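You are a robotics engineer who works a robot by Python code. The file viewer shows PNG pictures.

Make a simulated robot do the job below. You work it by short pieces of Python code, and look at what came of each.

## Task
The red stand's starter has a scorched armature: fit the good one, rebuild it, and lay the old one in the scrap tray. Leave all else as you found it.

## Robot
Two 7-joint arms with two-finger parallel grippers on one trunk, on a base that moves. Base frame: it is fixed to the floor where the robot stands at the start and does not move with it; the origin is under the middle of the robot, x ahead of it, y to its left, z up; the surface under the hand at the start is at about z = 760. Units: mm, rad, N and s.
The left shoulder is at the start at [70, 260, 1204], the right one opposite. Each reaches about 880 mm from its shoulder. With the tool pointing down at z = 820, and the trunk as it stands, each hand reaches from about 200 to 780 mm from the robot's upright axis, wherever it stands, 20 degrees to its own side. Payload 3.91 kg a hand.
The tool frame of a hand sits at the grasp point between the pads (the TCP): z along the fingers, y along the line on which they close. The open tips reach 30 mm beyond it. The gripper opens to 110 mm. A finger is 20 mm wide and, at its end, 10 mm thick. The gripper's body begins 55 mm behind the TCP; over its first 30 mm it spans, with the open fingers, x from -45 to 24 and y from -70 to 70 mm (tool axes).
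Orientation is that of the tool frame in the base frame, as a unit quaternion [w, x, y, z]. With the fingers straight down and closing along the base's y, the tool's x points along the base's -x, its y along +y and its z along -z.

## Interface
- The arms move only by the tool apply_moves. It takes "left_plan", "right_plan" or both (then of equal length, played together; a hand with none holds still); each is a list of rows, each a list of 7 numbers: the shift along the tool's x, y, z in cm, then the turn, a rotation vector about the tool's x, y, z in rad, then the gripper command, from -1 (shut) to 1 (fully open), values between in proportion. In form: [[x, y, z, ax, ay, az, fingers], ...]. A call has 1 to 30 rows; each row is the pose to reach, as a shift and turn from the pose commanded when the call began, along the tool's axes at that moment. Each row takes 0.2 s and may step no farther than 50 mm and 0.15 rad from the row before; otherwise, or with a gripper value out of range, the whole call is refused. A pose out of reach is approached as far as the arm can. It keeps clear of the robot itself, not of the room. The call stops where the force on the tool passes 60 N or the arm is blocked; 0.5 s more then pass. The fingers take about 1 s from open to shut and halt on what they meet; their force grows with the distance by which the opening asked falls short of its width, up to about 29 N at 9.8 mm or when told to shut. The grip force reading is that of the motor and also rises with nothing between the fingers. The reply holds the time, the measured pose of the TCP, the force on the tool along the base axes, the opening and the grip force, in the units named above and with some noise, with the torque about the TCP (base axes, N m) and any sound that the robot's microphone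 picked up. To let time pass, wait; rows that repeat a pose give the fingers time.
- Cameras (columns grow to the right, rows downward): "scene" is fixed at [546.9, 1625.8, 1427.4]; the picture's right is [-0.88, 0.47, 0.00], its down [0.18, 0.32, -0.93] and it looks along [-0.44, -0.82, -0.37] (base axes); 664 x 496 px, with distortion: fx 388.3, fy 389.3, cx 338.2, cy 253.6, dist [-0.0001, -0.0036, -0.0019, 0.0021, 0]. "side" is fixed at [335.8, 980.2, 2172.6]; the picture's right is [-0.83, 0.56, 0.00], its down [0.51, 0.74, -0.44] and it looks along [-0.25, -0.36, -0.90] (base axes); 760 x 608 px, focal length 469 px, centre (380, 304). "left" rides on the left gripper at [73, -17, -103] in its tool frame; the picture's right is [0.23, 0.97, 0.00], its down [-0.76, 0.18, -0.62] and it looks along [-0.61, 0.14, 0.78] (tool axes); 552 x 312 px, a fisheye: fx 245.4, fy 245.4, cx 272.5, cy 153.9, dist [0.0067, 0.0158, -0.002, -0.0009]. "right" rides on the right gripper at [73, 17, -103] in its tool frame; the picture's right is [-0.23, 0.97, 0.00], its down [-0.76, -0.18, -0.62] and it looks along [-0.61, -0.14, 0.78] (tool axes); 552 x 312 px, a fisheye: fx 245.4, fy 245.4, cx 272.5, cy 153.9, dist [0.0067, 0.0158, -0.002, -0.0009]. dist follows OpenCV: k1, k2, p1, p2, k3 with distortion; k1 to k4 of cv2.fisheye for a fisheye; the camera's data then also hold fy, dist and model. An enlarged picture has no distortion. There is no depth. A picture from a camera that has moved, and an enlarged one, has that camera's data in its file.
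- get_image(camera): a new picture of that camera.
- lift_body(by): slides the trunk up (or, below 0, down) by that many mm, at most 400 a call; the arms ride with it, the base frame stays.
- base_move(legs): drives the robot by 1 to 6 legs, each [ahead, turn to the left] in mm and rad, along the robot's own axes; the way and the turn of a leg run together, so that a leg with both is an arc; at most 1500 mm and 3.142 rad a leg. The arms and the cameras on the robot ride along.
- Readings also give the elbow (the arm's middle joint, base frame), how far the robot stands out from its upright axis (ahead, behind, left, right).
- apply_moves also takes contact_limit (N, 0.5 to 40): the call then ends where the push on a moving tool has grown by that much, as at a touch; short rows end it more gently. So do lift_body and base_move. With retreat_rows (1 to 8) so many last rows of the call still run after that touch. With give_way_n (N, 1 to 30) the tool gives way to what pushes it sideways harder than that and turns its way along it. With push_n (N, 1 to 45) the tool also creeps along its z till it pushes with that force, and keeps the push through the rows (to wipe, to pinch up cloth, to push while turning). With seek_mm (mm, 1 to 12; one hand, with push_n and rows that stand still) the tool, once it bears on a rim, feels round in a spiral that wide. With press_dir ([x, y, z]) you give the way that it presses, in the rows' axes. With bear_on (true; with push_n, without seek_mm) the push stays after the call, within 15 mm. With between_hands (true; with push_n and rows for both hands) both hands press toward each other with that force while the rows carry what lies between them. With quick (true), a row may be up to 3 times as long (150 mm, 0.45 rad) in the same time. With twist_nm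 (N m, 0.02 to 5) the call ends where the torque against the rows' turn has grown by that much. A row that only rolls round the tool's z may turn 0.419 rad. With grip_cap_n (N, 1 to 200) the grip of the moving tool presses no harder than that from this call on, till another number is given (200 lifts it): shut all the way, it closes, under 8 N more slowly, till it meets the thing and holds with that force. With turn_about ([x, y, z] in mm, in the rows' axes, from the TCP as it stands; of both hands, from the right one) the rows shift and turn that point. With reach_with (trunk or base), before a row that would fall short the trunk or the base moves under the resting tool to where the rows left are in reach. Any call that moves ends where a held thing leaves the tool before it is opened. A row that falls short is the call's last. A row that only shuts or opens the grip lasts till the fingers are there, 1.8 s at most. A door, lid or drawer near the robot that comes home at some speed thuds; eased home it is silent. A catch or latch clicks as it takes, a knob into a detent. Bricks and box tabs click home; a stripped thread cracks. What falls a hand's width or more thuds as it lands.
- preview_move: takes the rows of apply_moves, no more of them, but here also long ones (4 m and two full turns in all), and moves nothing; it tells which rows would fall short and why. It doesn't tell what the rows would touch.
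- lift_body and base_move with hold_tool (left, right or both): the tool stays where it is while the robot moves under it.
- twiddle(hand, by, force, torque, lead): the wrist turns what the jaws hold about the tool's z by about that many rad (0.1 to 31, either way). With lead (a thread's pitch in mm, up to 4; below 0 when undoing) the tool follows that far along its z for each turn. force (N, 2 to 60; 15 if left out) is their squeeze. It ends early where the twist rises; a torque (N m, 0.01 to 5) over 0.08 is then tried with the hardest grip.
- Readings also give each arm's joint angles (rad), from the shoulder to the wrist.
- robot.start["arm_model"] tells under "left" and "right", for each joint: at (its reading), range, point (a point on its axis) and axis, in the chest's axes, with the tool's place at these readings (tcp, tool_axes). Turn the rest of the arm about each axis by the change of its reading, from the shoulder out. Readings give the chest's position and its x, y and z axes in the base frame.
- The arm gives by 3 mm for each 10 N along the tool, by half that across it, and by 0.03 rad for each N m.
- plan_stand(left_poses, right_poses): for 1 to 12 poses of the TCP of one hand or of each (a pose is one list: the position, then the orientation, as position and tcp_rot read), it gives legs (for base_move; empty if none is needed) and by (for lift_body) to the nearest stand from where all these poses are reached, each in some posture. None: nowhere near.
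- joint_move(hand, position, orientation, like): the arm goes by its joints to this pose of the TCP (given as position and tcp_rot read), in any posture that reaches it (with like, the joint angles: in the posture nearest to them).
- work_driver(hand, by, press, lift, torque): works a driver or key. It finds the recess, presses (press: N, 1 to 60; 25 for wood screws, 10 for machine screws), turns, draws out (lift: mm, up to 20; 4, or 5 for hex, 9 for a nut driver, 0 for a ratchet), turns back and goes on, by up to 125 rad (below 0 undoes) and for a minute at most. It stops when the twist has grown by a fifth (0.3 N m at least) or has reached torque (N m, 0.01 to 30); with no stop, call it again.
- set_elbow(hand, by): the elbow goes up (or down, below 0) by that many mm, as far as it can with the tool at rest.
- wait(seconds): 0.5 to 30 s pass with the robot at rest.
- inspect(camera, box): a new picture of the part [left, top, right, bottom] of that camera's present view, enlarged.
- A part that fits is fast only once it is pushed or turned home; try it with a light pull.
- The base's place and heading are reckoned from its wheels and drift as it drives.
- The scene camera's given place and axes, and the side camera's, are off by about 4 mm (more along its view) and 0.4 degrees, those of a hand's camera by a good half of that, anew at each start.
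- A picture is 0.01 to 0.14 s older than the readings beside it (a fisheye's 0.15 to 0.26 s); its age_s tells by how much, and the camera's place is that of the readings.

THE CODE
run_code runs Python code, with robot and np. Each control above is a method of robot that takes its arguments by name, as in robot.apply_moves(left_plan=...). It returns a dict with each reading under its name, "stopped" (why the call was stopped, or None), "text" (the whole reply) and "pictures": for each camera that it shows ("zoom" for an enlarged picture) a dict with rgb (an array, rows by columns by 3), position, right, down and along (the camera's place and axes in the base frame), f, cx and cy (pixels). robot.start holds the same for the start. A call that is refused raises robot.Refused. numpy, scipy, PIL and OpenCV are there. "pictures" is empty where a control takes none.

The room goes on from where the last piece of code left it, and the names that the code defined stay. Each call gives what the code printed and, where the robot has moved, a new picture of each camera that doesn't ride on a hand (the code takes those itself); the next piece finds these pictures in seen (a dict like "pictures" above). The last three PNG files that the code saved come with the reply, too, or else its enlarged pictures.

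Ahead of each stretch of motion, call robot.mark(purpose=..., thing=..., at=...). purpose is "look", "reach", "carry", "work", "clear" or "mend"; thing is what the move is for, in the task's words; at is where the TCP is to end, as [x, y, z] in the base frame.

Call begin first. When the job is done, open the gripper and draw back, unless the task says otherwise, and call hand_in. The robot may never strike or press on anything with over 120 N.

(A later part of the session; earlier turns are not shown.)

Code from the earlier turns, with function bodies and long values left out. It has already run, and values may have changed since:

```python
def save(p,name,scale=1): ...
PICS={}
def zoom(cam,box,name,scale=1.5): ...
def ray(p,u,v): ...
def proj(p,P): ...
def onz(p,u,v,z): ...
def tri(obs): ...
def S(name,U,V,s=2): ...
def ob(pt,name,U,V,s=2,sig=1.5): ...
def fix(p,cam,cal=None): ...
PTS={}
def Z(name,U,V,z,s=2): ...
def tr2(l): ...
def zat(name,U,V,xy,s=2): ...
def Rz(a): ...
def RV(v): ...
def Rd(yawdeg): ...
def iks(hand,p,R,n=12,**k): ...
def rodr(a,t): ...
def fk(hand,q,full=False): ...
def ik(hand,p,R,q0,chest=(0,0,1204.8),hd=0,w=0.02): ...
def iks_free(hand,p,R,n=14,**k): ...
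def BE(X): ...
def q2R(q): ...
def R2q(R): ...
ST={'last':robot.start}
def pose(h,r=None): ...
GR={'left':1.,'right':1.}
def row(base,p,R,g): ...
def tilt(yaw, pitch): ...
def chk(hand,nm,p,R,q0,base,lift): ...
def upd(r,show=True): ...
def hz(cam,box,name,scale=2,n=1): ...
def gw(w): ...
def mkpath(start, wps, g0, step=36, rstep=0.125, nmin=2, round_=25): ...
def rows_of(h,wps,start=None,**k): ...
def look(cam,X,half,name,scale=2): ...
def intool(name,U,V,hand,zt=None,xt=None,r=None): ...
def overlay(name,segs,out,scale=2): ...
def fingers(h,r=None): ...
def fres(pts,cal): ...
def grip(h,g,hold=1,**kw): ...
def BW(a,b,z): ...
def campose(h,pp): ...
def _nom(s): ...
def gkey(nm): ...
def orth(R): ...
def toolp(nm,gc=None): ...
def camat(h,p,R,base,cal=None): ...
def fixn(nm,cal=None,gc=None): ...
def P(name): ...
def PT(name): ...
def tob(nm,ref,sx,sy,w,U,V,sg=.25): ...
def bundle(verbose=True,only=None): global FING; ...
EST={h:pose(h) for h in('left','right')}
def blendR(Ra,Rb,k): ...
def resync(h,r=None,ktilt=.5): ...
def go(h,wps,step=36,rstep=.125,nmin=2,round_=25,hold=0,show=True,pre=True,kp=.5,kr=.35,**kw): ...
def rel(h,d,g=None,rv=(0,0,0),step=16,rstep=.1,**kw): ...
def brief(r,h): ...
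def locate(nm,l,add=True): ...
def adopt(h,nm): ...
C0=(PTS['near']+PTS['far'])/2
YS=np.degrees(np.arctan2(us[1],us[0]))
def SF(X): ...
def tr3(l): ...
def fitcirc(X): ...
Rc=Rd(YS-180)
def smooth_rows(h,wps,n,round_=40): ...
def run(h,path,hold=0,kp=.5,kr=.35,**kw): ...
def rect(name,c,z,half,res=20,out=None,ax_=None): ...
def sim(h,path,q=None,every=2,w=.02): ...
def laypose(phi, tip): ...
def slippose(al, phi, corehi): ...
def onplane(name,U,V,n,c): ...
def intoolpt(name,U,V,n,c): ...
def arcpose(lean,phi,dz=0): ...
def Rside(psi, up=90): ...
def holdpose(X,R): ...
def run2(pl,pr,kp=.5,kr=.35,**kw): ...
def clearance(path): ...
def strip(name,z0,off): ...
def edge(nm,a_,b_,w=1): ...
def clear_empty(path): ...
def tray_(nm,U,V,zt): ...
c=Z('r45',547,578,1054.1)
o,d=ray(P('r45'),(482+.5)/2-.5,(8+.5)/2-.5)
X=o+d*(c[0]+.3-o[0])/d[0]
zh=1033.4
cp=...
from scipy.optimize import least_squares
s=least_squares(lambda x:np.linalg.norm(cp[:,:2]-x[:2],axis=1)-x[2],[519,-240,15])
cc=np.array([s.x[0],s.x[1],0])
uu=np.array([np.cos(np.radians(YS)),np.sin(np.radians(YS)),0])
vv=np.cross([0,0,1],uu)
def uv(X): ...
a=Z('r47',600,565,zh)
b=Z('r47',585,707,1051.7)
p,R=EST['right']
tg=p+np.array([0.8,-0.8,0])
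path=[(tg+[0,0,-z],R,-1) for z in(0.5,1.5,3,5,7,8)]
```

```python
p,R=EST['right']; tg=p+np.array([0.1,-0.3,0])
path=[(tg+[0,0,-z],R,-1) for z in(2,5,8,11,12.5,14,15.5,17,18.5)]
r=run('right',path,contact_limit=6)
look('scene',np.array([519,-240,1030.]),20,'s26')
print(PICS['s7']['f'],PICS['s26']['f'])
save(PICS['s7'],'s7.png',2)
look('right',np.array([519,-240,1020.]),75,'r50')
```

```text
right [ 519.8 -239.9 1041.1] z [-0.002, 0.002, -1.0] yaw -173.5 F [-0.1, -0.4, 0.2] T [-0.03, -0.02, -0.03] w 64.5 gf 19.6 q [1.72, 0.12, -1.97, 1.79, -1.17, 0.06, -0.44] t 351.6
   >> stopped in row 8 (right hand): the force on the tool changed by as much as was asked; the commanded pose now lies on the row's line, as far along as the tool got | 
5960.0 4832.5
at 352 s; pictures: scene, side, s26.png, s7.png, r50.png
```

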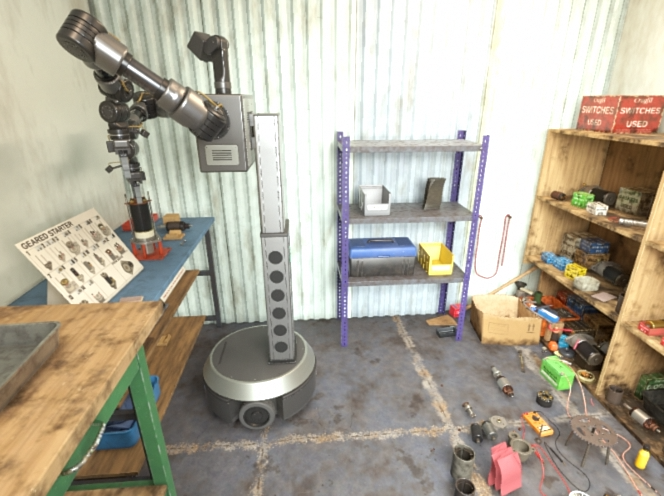

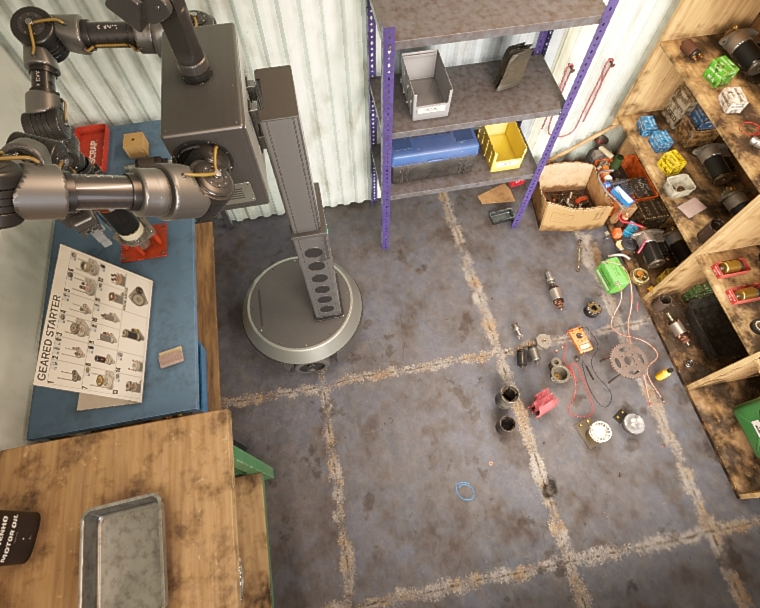

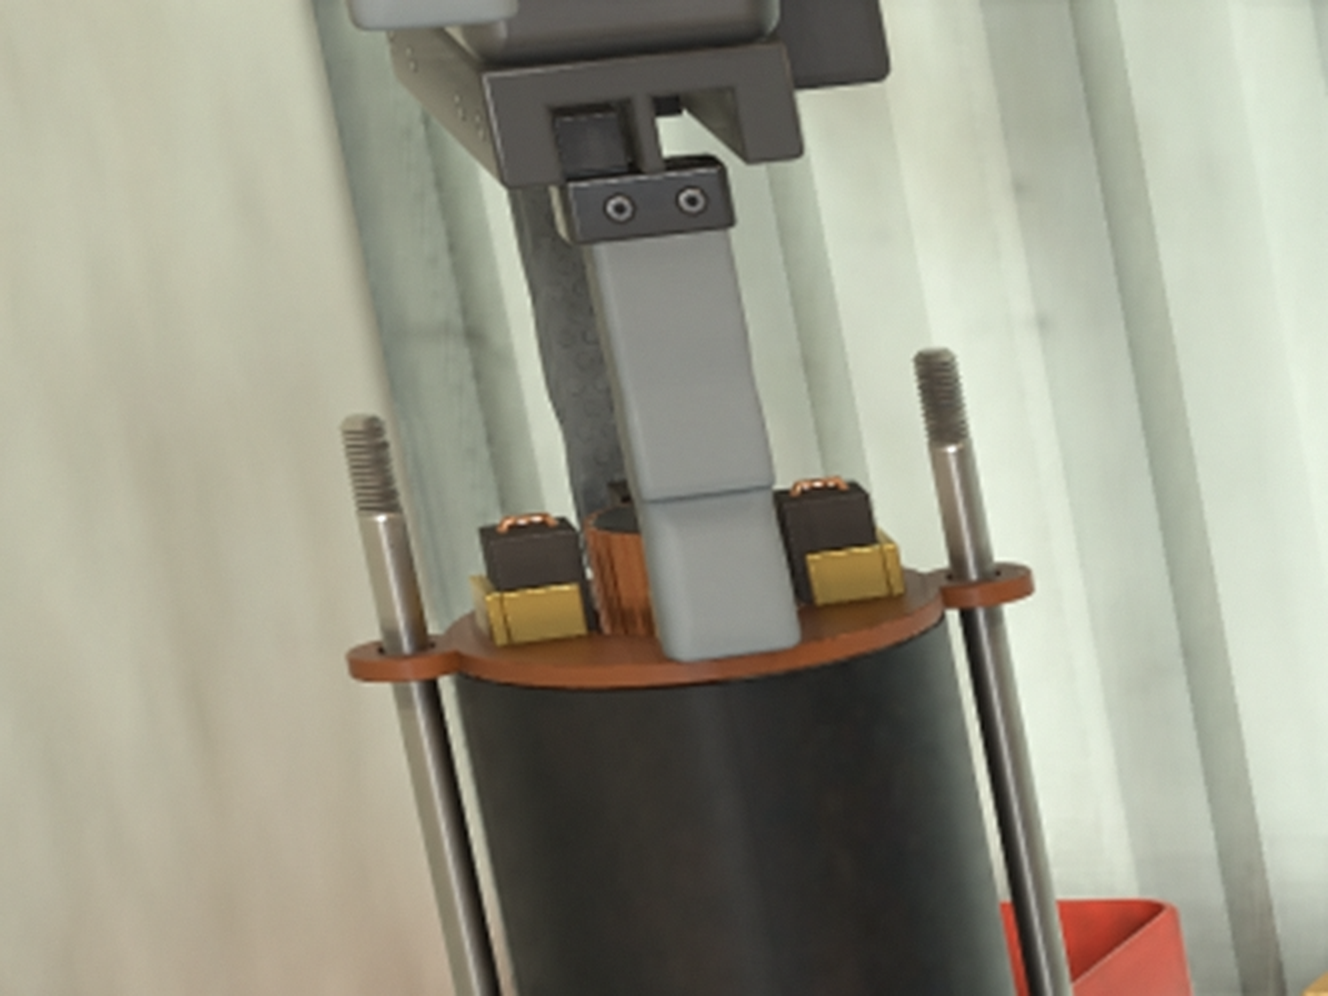

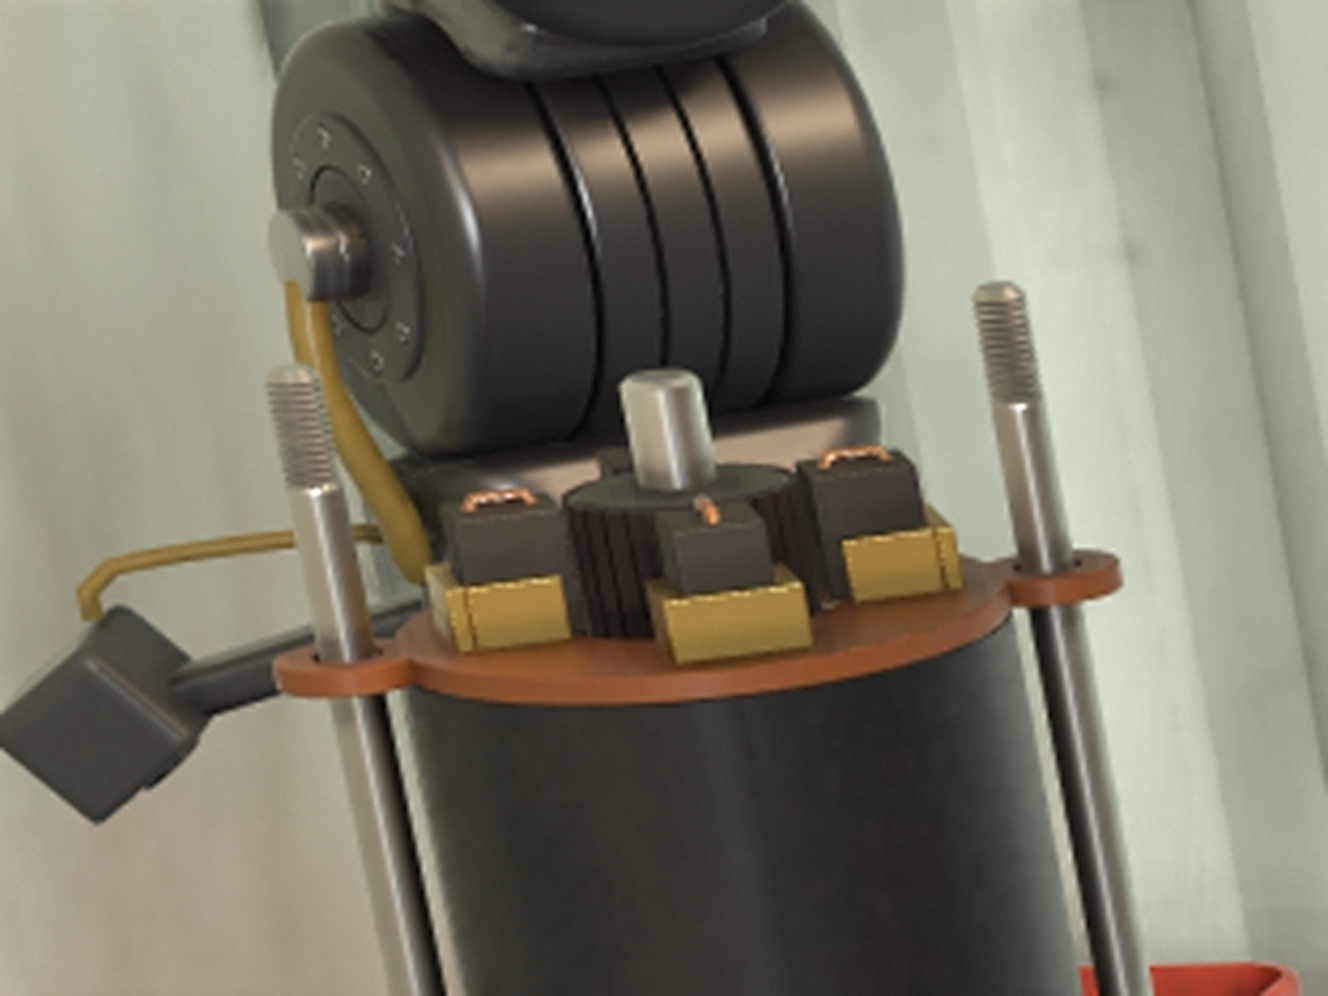

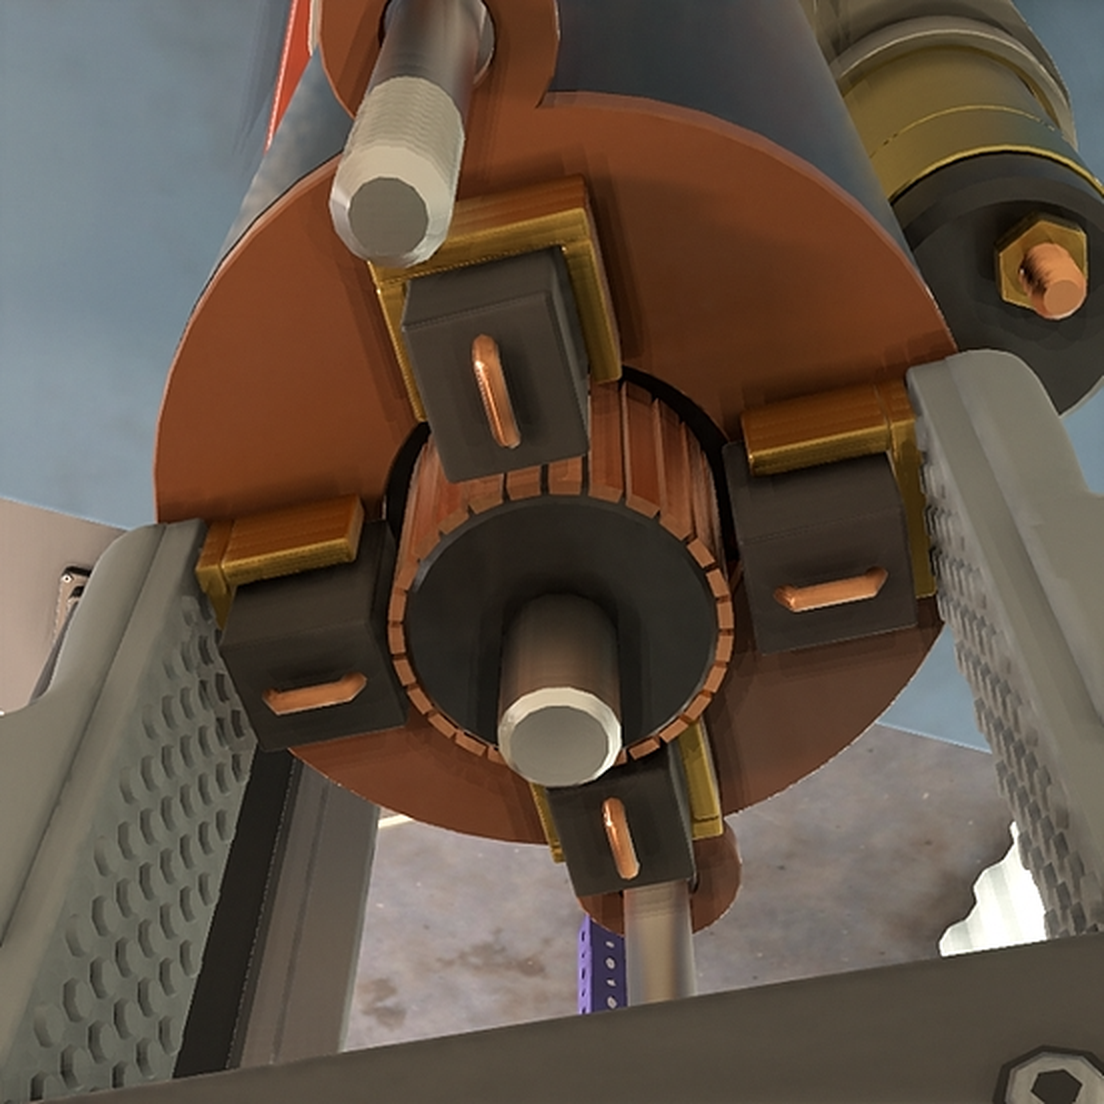

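```python
print('now',zat('s26',404,651,PTS['far']),zat('s26',974,573,PTS['near']),'edges',zat('s26',347,662,PTS['far']),zat('s26',1033,576,PTS['near']),'bottom',zat('s26',620,688,C0))
print('was',zat('s7',345,655,PTS['far']),zat('s7',1050,561,PTS['near']),'edges',zat('s7',275,668,PTS['far']),zat('s7',1122,565,PTS['near']),'bottom',zat('s7',611,704,C0))
print('brush tops now',zat('s26',528,524,C0+[23,2.7,0]),zat('s26',820,487,C0-[23,2.7,0]),'was',zat('s7',500,504,C0+[23,2.7,0]),zat('s7',857,457,C0-[23,2.7,0]))
save(PICS['r15'],'r15.png',2); save(PICS['r16'],'r16.png',2); save(PICS['s3'],'s3.png',2)
```

```text
now (np.float64(1011.3), 0.6) (np.float64(1012.3), 0.3) edges (np.float64(1010.5), 9.5) (np.float64(1010.7), -8.9) bottom (np.float64(999.8), 14.1)
was (np.float64(1011.5), 0.4) (np.float64(1012.1), -0.1) edges (np.float64(1010.7), 9.2) (np.float64(1010.5), -9.2) bottom (np.float64(999.4), 14.0)
brush tops now (np.float64(1030.3), 0.2) (np.float64(1030.6), 0.3) was (np.float64(1029.7), -0.2) (np.float64(1030.1), 0.3)
at 352 s; pictures: r15.png, r16.png, s3.png
```

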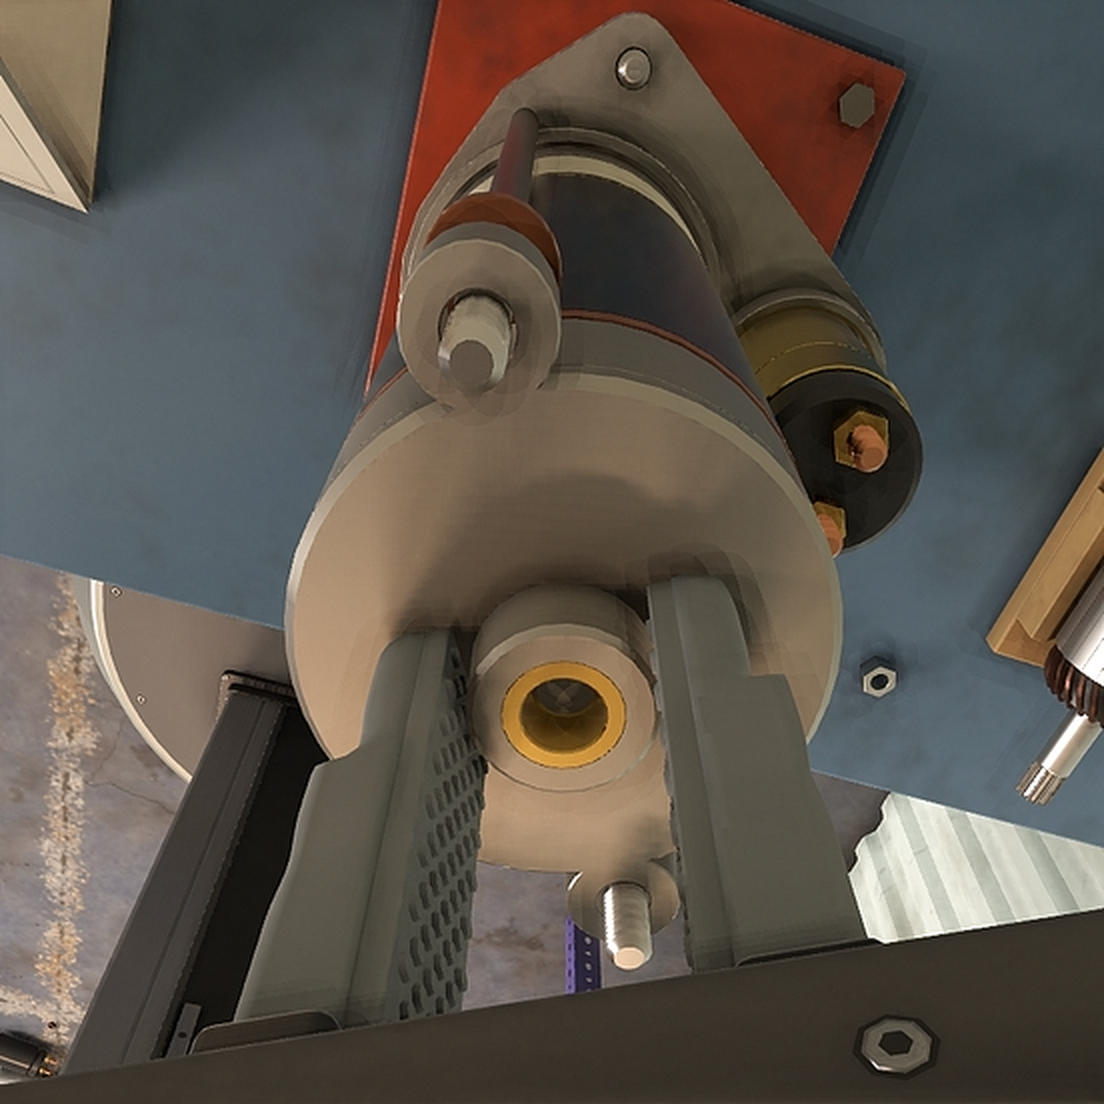

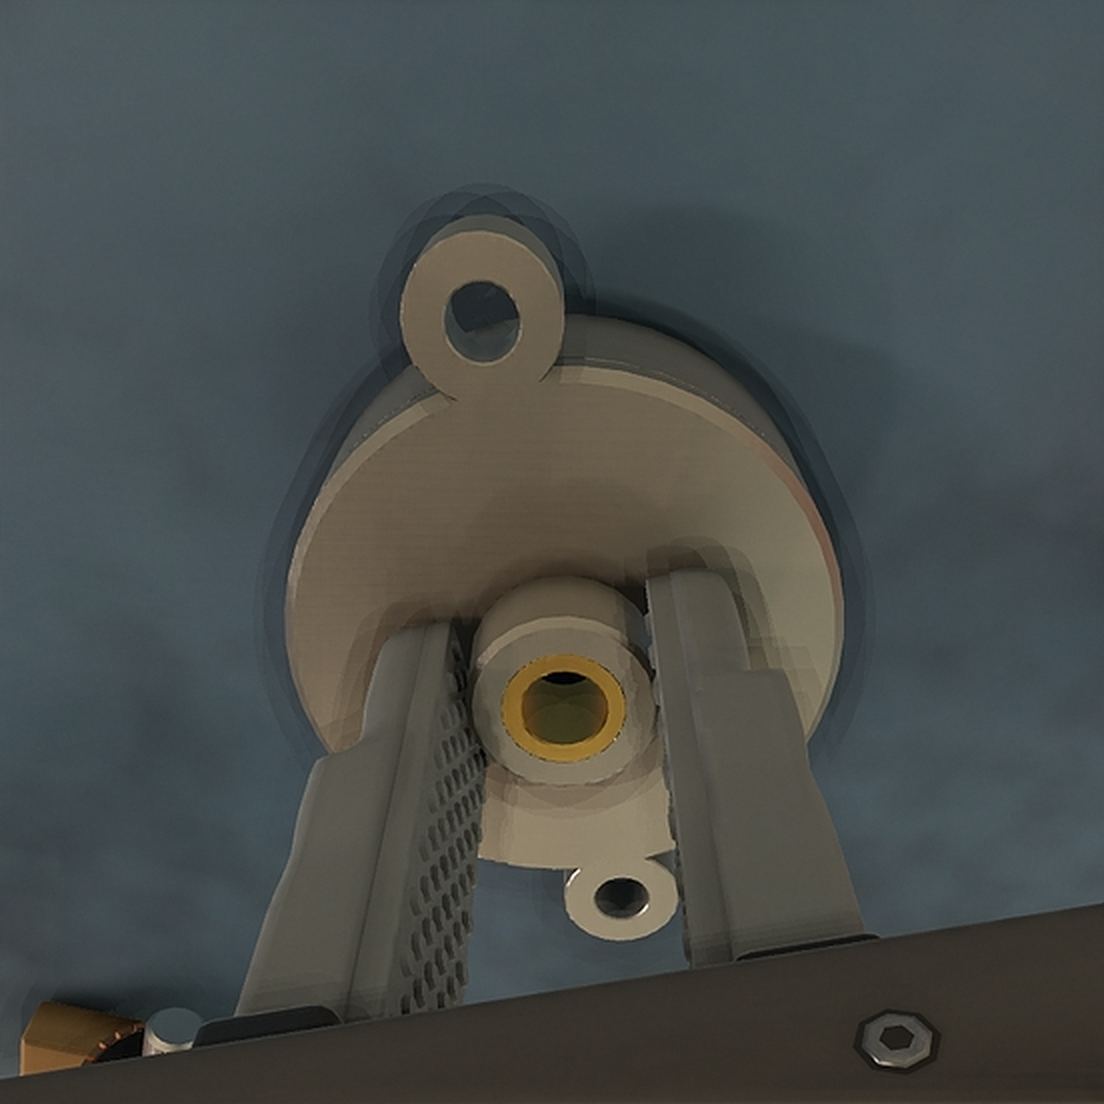

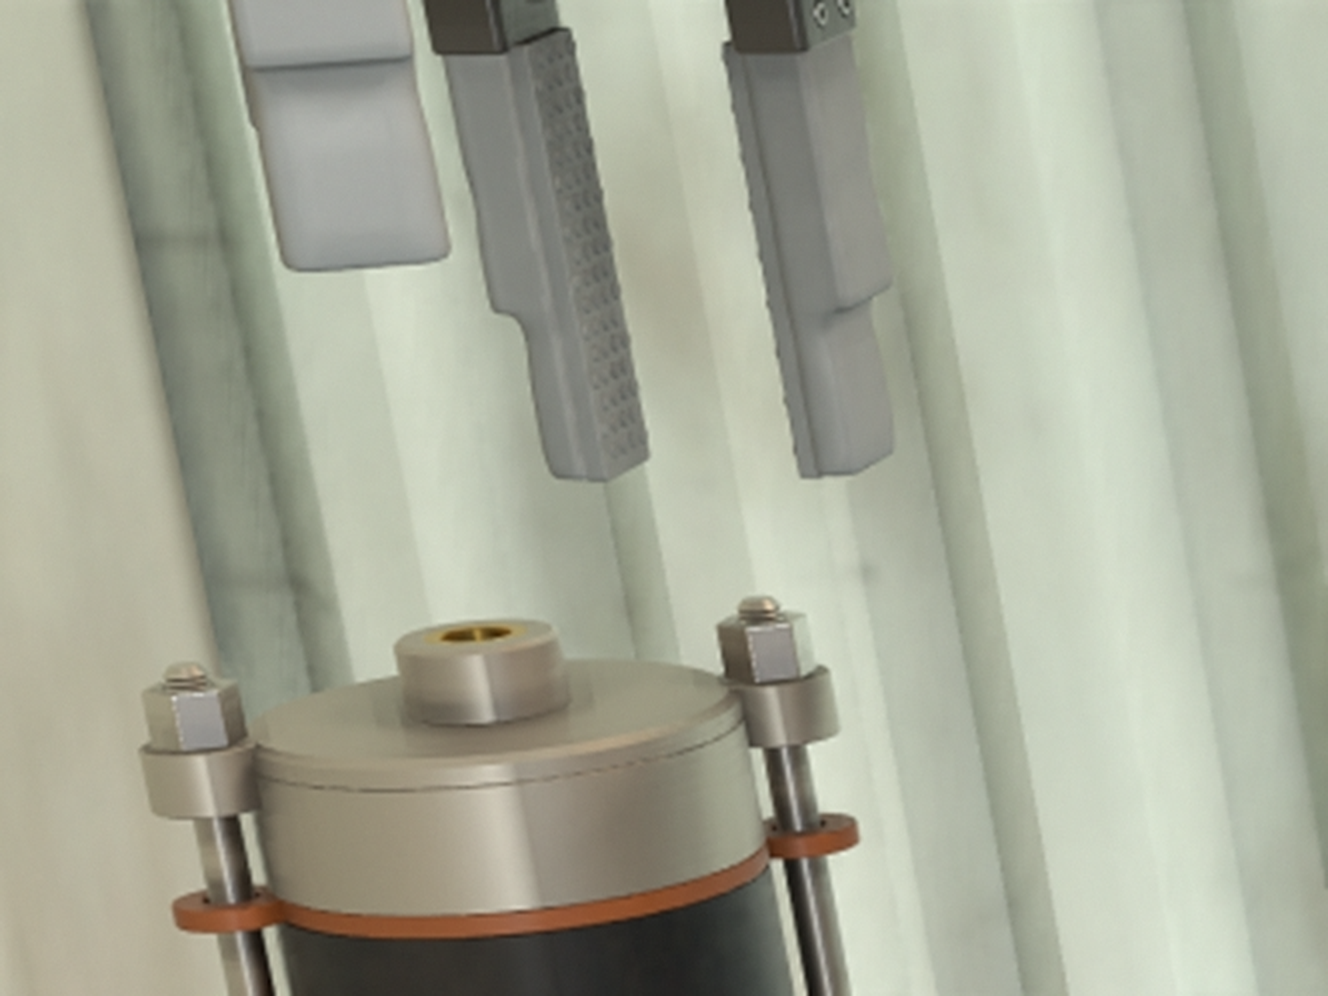

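```python
robot.mark(purpose='clear',thing='brush plate',at=[520.,-240.,1095.])
r=grip('right',gw(76),grip_cap_n=200)
p=EST['right'][0]; tg=np.array([522.3,-554.0,819.3])
robot.mark(purpose='reach',thing='end cap',at=tg.tolist())
path=smooth_rows('right',[(np.array([p[0],p[1],1100.]),Rc,gw(76)),(np.array([521,-330,1100.]),Rc,gw(60)),(np.array([522,-540,905.]),Rc,gw(40)),(tg+[0,0,45],Rc,gw(40)),(tg,Rc,gw(40))],24,round_=20)
sim('right',path,w=.004,every=4)
r=run('right',path)
look('right',tg+[0,0,-28],85,'r51')
look('scene',np.array([519,-240,1030.]),20,'s27')
look('left',np.array([519,-240,1015.]),26,'l14')
```

```text
right [ 519.9 -239.9 1041. ] z [-0.002, 0.002, -1.0] yaw -173.5 F [0.0, -0.1, -0.5] T [-0.03, 0.0, -0.02] w 76.4 gf 0.1 q [1.72, 0.12, -1.97, 1.78, -1.17, 0.06, -0.44] t 352.3
0 [ 572.  -12. 1044.] [ 1.77  0.09 -2.04  1.8  -1.08  0.1  -0.41] e0.0 m0.38 j5 elb [ 549. -222. 1416.] wr [ 573.  -12. 1234.]
4 [ 575.  -17. 1094.] [ 1.9   0.11 -2.03  1.85 -1.08  0.2  -0.38] e0.0 m0.39 j5 elb [ 538. -229. 1462.] wr [ 575.  -17. 1284.]
8 [ 617. -110. 1084.] [ 1.87  0.32 -2.08  1.81 -1.11  0.18 -0.64] e0.0 m0.36 j5 elb [ 530. -309. 1447.] wr [ 617. -110. 1274.]
12 [ 652. -189. 1003.] [ 1.66  0.47 -2.06  1.6  -1.12  0.06 -0.97] e0.0 m0.35 j5 elb [ 525. -361. 1369.] wr [ 652. -189. 1193.]
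16 [ 687. -269.  922.] [ 1.43  0.53 -1.96  1.24 -1.1   0.03 -1.36] e0.0 m0.36 j5 elb [ 510. -382. 1294.] wr [ 687. -269. 1112.]
20 [ 700. -299.  841.] [ 1.21  0.45 -1.82  0.85 -1.06  0.02 -1.66] e0.0 m0.41 j5 elb [ 503. -354. 1222.] wr [ 700. -299. 1031.]
23 [ 700. -299.  819.] [ 1.16  0.41 -1.79  0.73 -1.04  0.02 -1.73] e0.0 m0.43 j5 elb [ 501. -338. 1204.] wr [ 700. -299. 1009.]
right [ 523.7 -555.6  821.2] z [0.006, -0.004, -1.0] yaw -173.3 F [-0.1, 0.1, -0.1] T [0.01, -0.01, 0.01] w 40.6 gf 0.2 q [1.28, 0.38, -2.2, 0.84, -0.82, 0.23, -1.46] t 357.5
at 358 s; pictures: scene, side, r51.png, s27.png, l14.png
```

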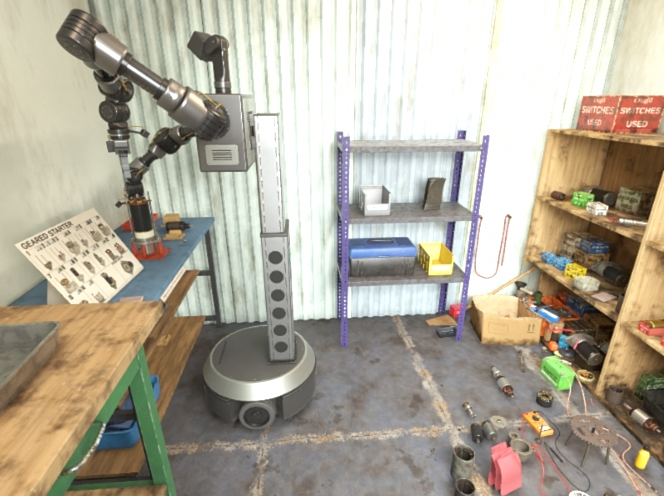

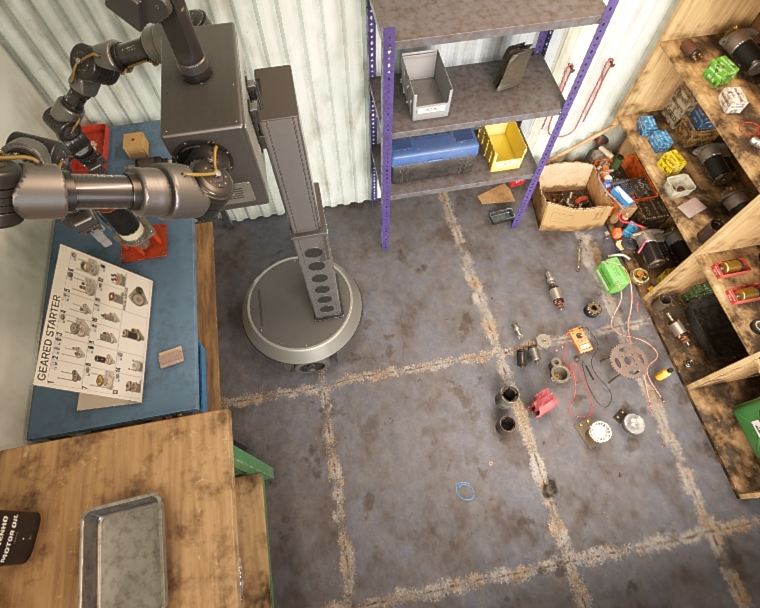

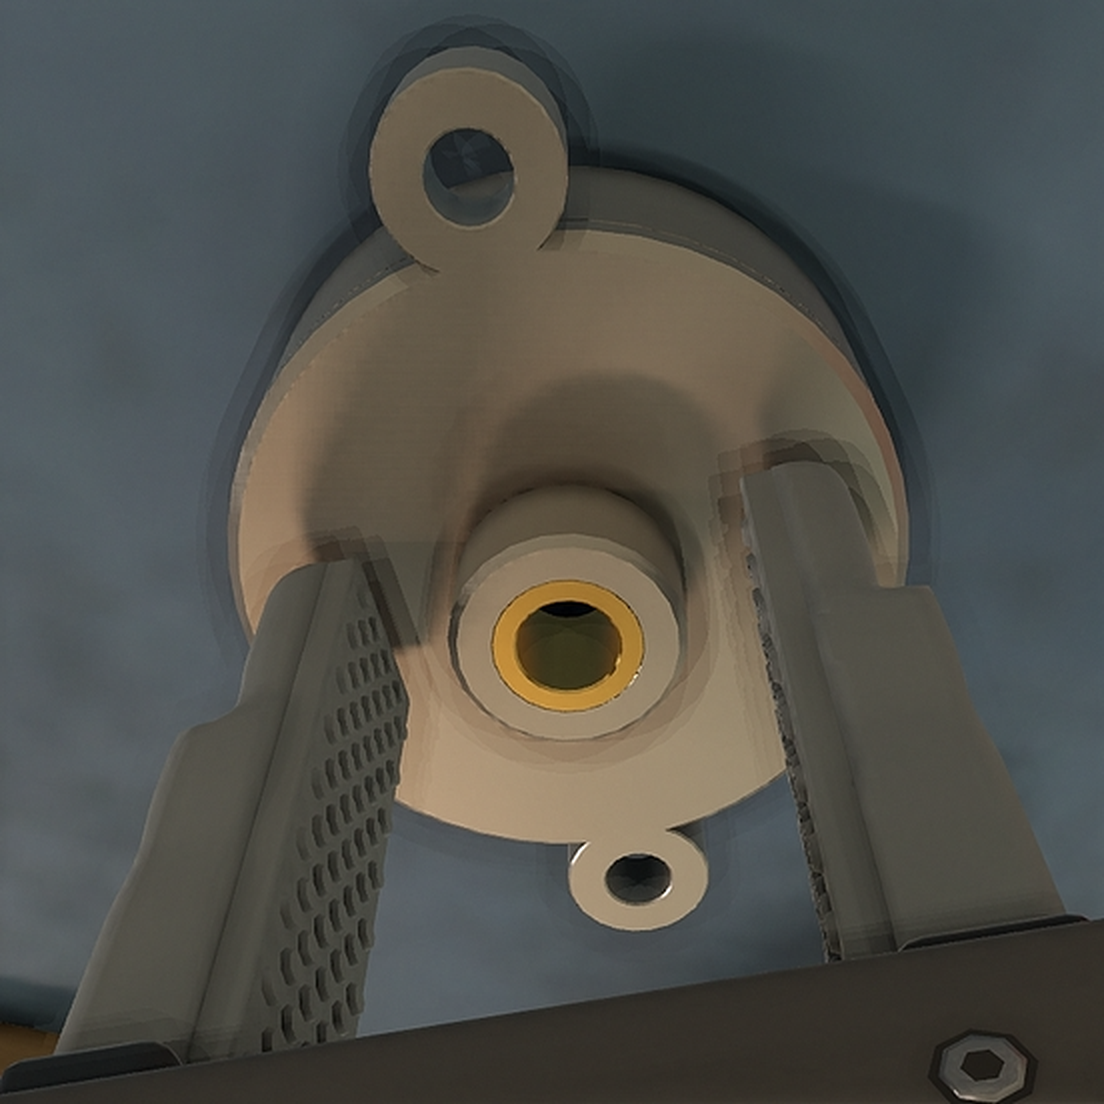

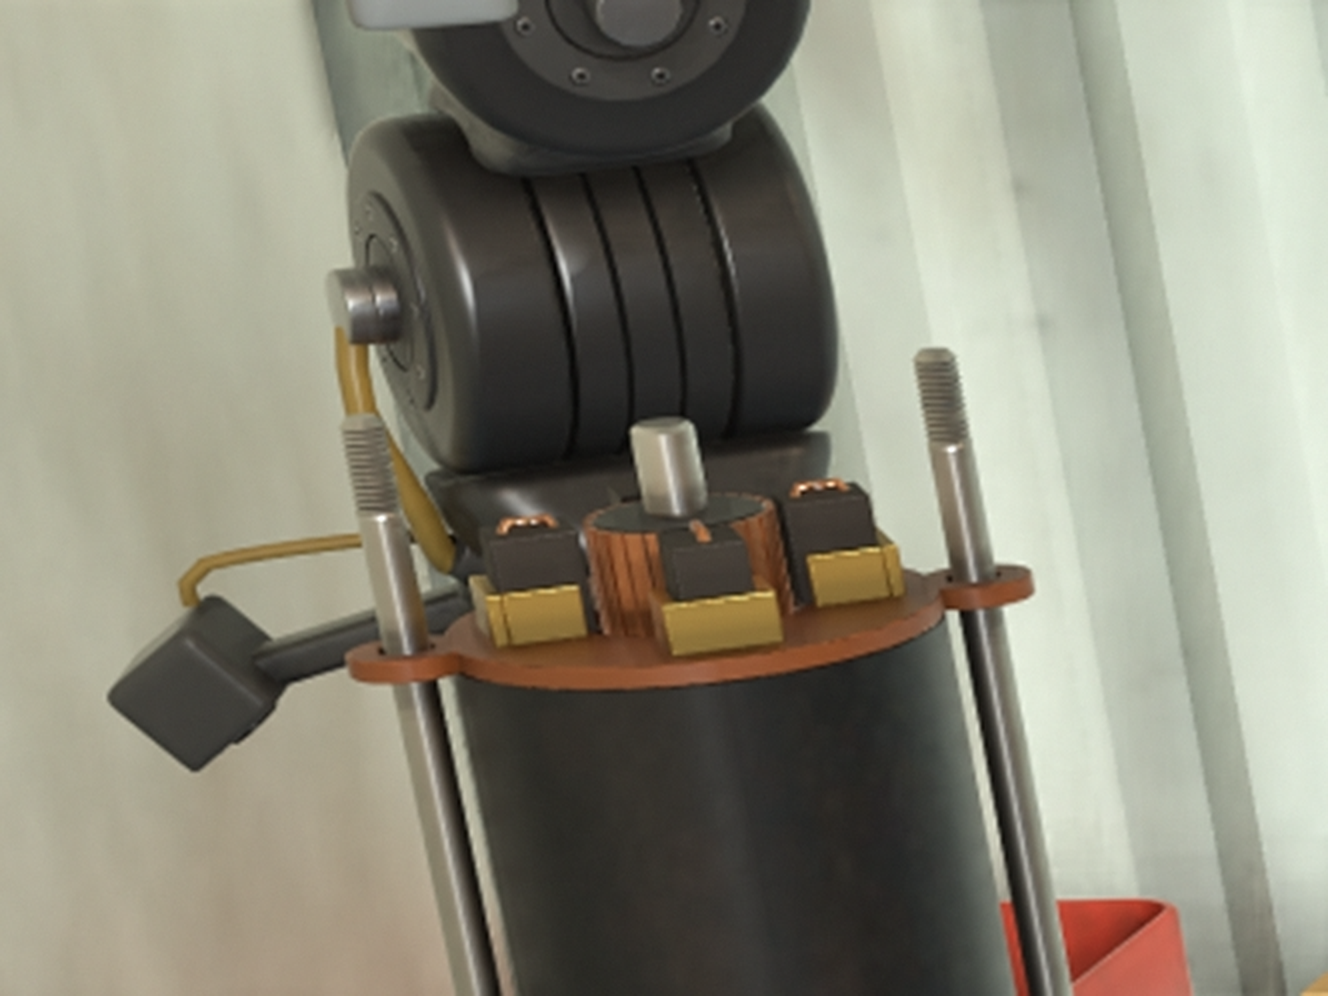

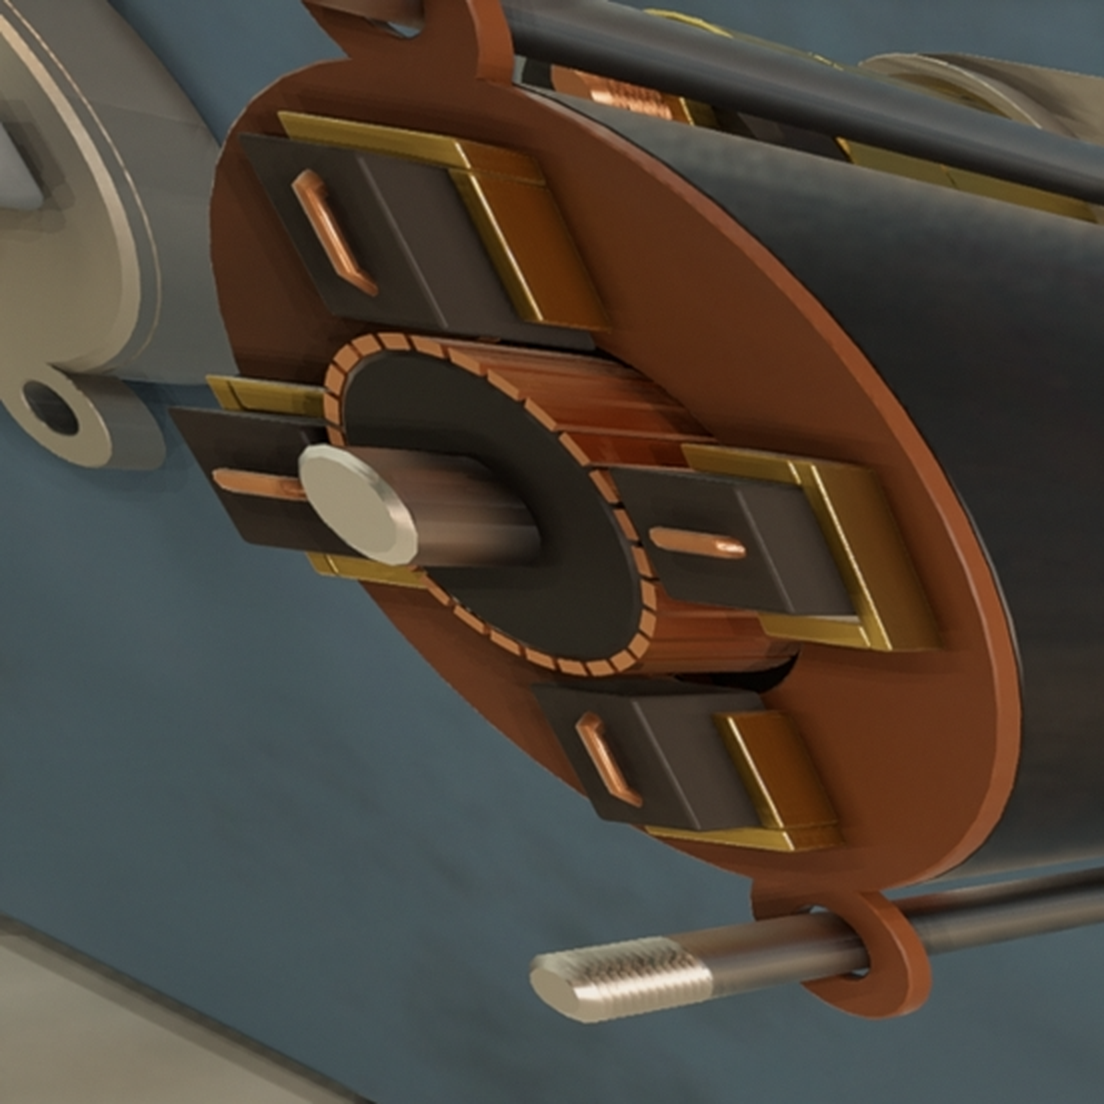

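```python
for nm,e1,e2,bo in [('r51',(469,177),(639,878),(568,646)),('r16',(483,321),(621,897),(564,709)),('r15',(478,328),(624,902),(564,715))]:
    s=least_squares(lambda z:[np.linalg.norm(tray_(nm,*e1,z[0])-tray_(nm,*e2,z[0]))-90.3],[30]); zt=s.x[0]
    a=tray_(nm,*e1,zt); b=tray_(nm,*e2,zt); print(nm,round(zt,2),a.round(2),b.round(2),'mid',((a+b)/2).round(2),'ang',np.degrees(np.arctan2(a[1]-b[1],a[0]-b[0])).round(2),'boss',tray_(nm,*bo,zt-12).round(2))
print(EST['right'][0],EST['right'][1][:,2])
```

```text
r51 33.87 [43.43  0.6  33.87] [-46.87  -0.47  33.87] mid [-1.72  0.07 33.87] ang 0.67 boss [-2.18 -0.1  21.87]
r16 29.63 [45.25  0.93 29.63] [-45.04  -0.49  29.63] mid [ 0.1   0.22 29.63] ang 0.9 boss [-0.5   0.08 17.63]
r15 29.49 [45.37  0.35 29.49] [-44.93   0.05  29.49] mid [ 0.22  0.2  29.49] ang 0.19 boss [-0.44  0.09 17.49]
[ 523.   -554.8   820.25] [ 0. -0. -1.]
at 358 s; pictures: none, as the robot has not moved
```

```python
r=robot.apply_moves(right_plan=[[-0.19,0,0.3,0,0,0,gw(34)],[-0.19,0,0.3,0,0,0,-1]]); GR['right']=-1; ST['last']=r; brief(r,'right')
p,R=EST['right']; EST['right']=((p+R@np.array([-1.9,0,3.])+pose('right')[0])/2,R)
assert 23<r['right_grip_width']<27
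p=EST['right'][0]; hov=np.array([519.3,-239.6,1116.]); Rk=Rc@RV([0,0,-np.radians(.5)])
robot.mark(purpose='carry',thing='end cap',at=[519.3,-239.6,1070.])
path=smooth_rows('right',[(p+[0,0,70],Rc,-1),(np.array([521,-400,1090.]),Rk,-1),(np.array([520,-335,1132.]),Rk,-1),(np.array([519.4,-255,1130.]),Rk,-1),(hov,Rk,-1)],22,round_=25)
r=run('right',path)
look('right',hov+[0,0,-36],85,'r52')
look('right',PTS['far']+[0,0,18],28,'r53')
look('scene',np.array([519,-240,1050.]),20,'s28')
```

```text
right [ 522.5 -555.   818.7] z [0.006, -0.004, -1.0] yaw -173.3 F [0.2, -0.4, 1.5] T [0.07, 0.0, 0.01] w 25.1 gf 28.6 q [1.27, 0.39, -2.2, 0.83, -0.81, 0.23, -1.46] t 358.2
right [ 519.  -239.9 1114.9] z [0.002, 0.0, -1.0] yaw -172.7 F [1.1, 0.0, -1.6] T [-0.01, 0.01, 0.0] w 25.0 gf 28.6 q [1.88, 0.13, -1.93, 1.86, -1.18, 0.2, -0.39] t 362.9
at 363 s; pictures: scene, side, r52.png, r53.png, s28.png
```

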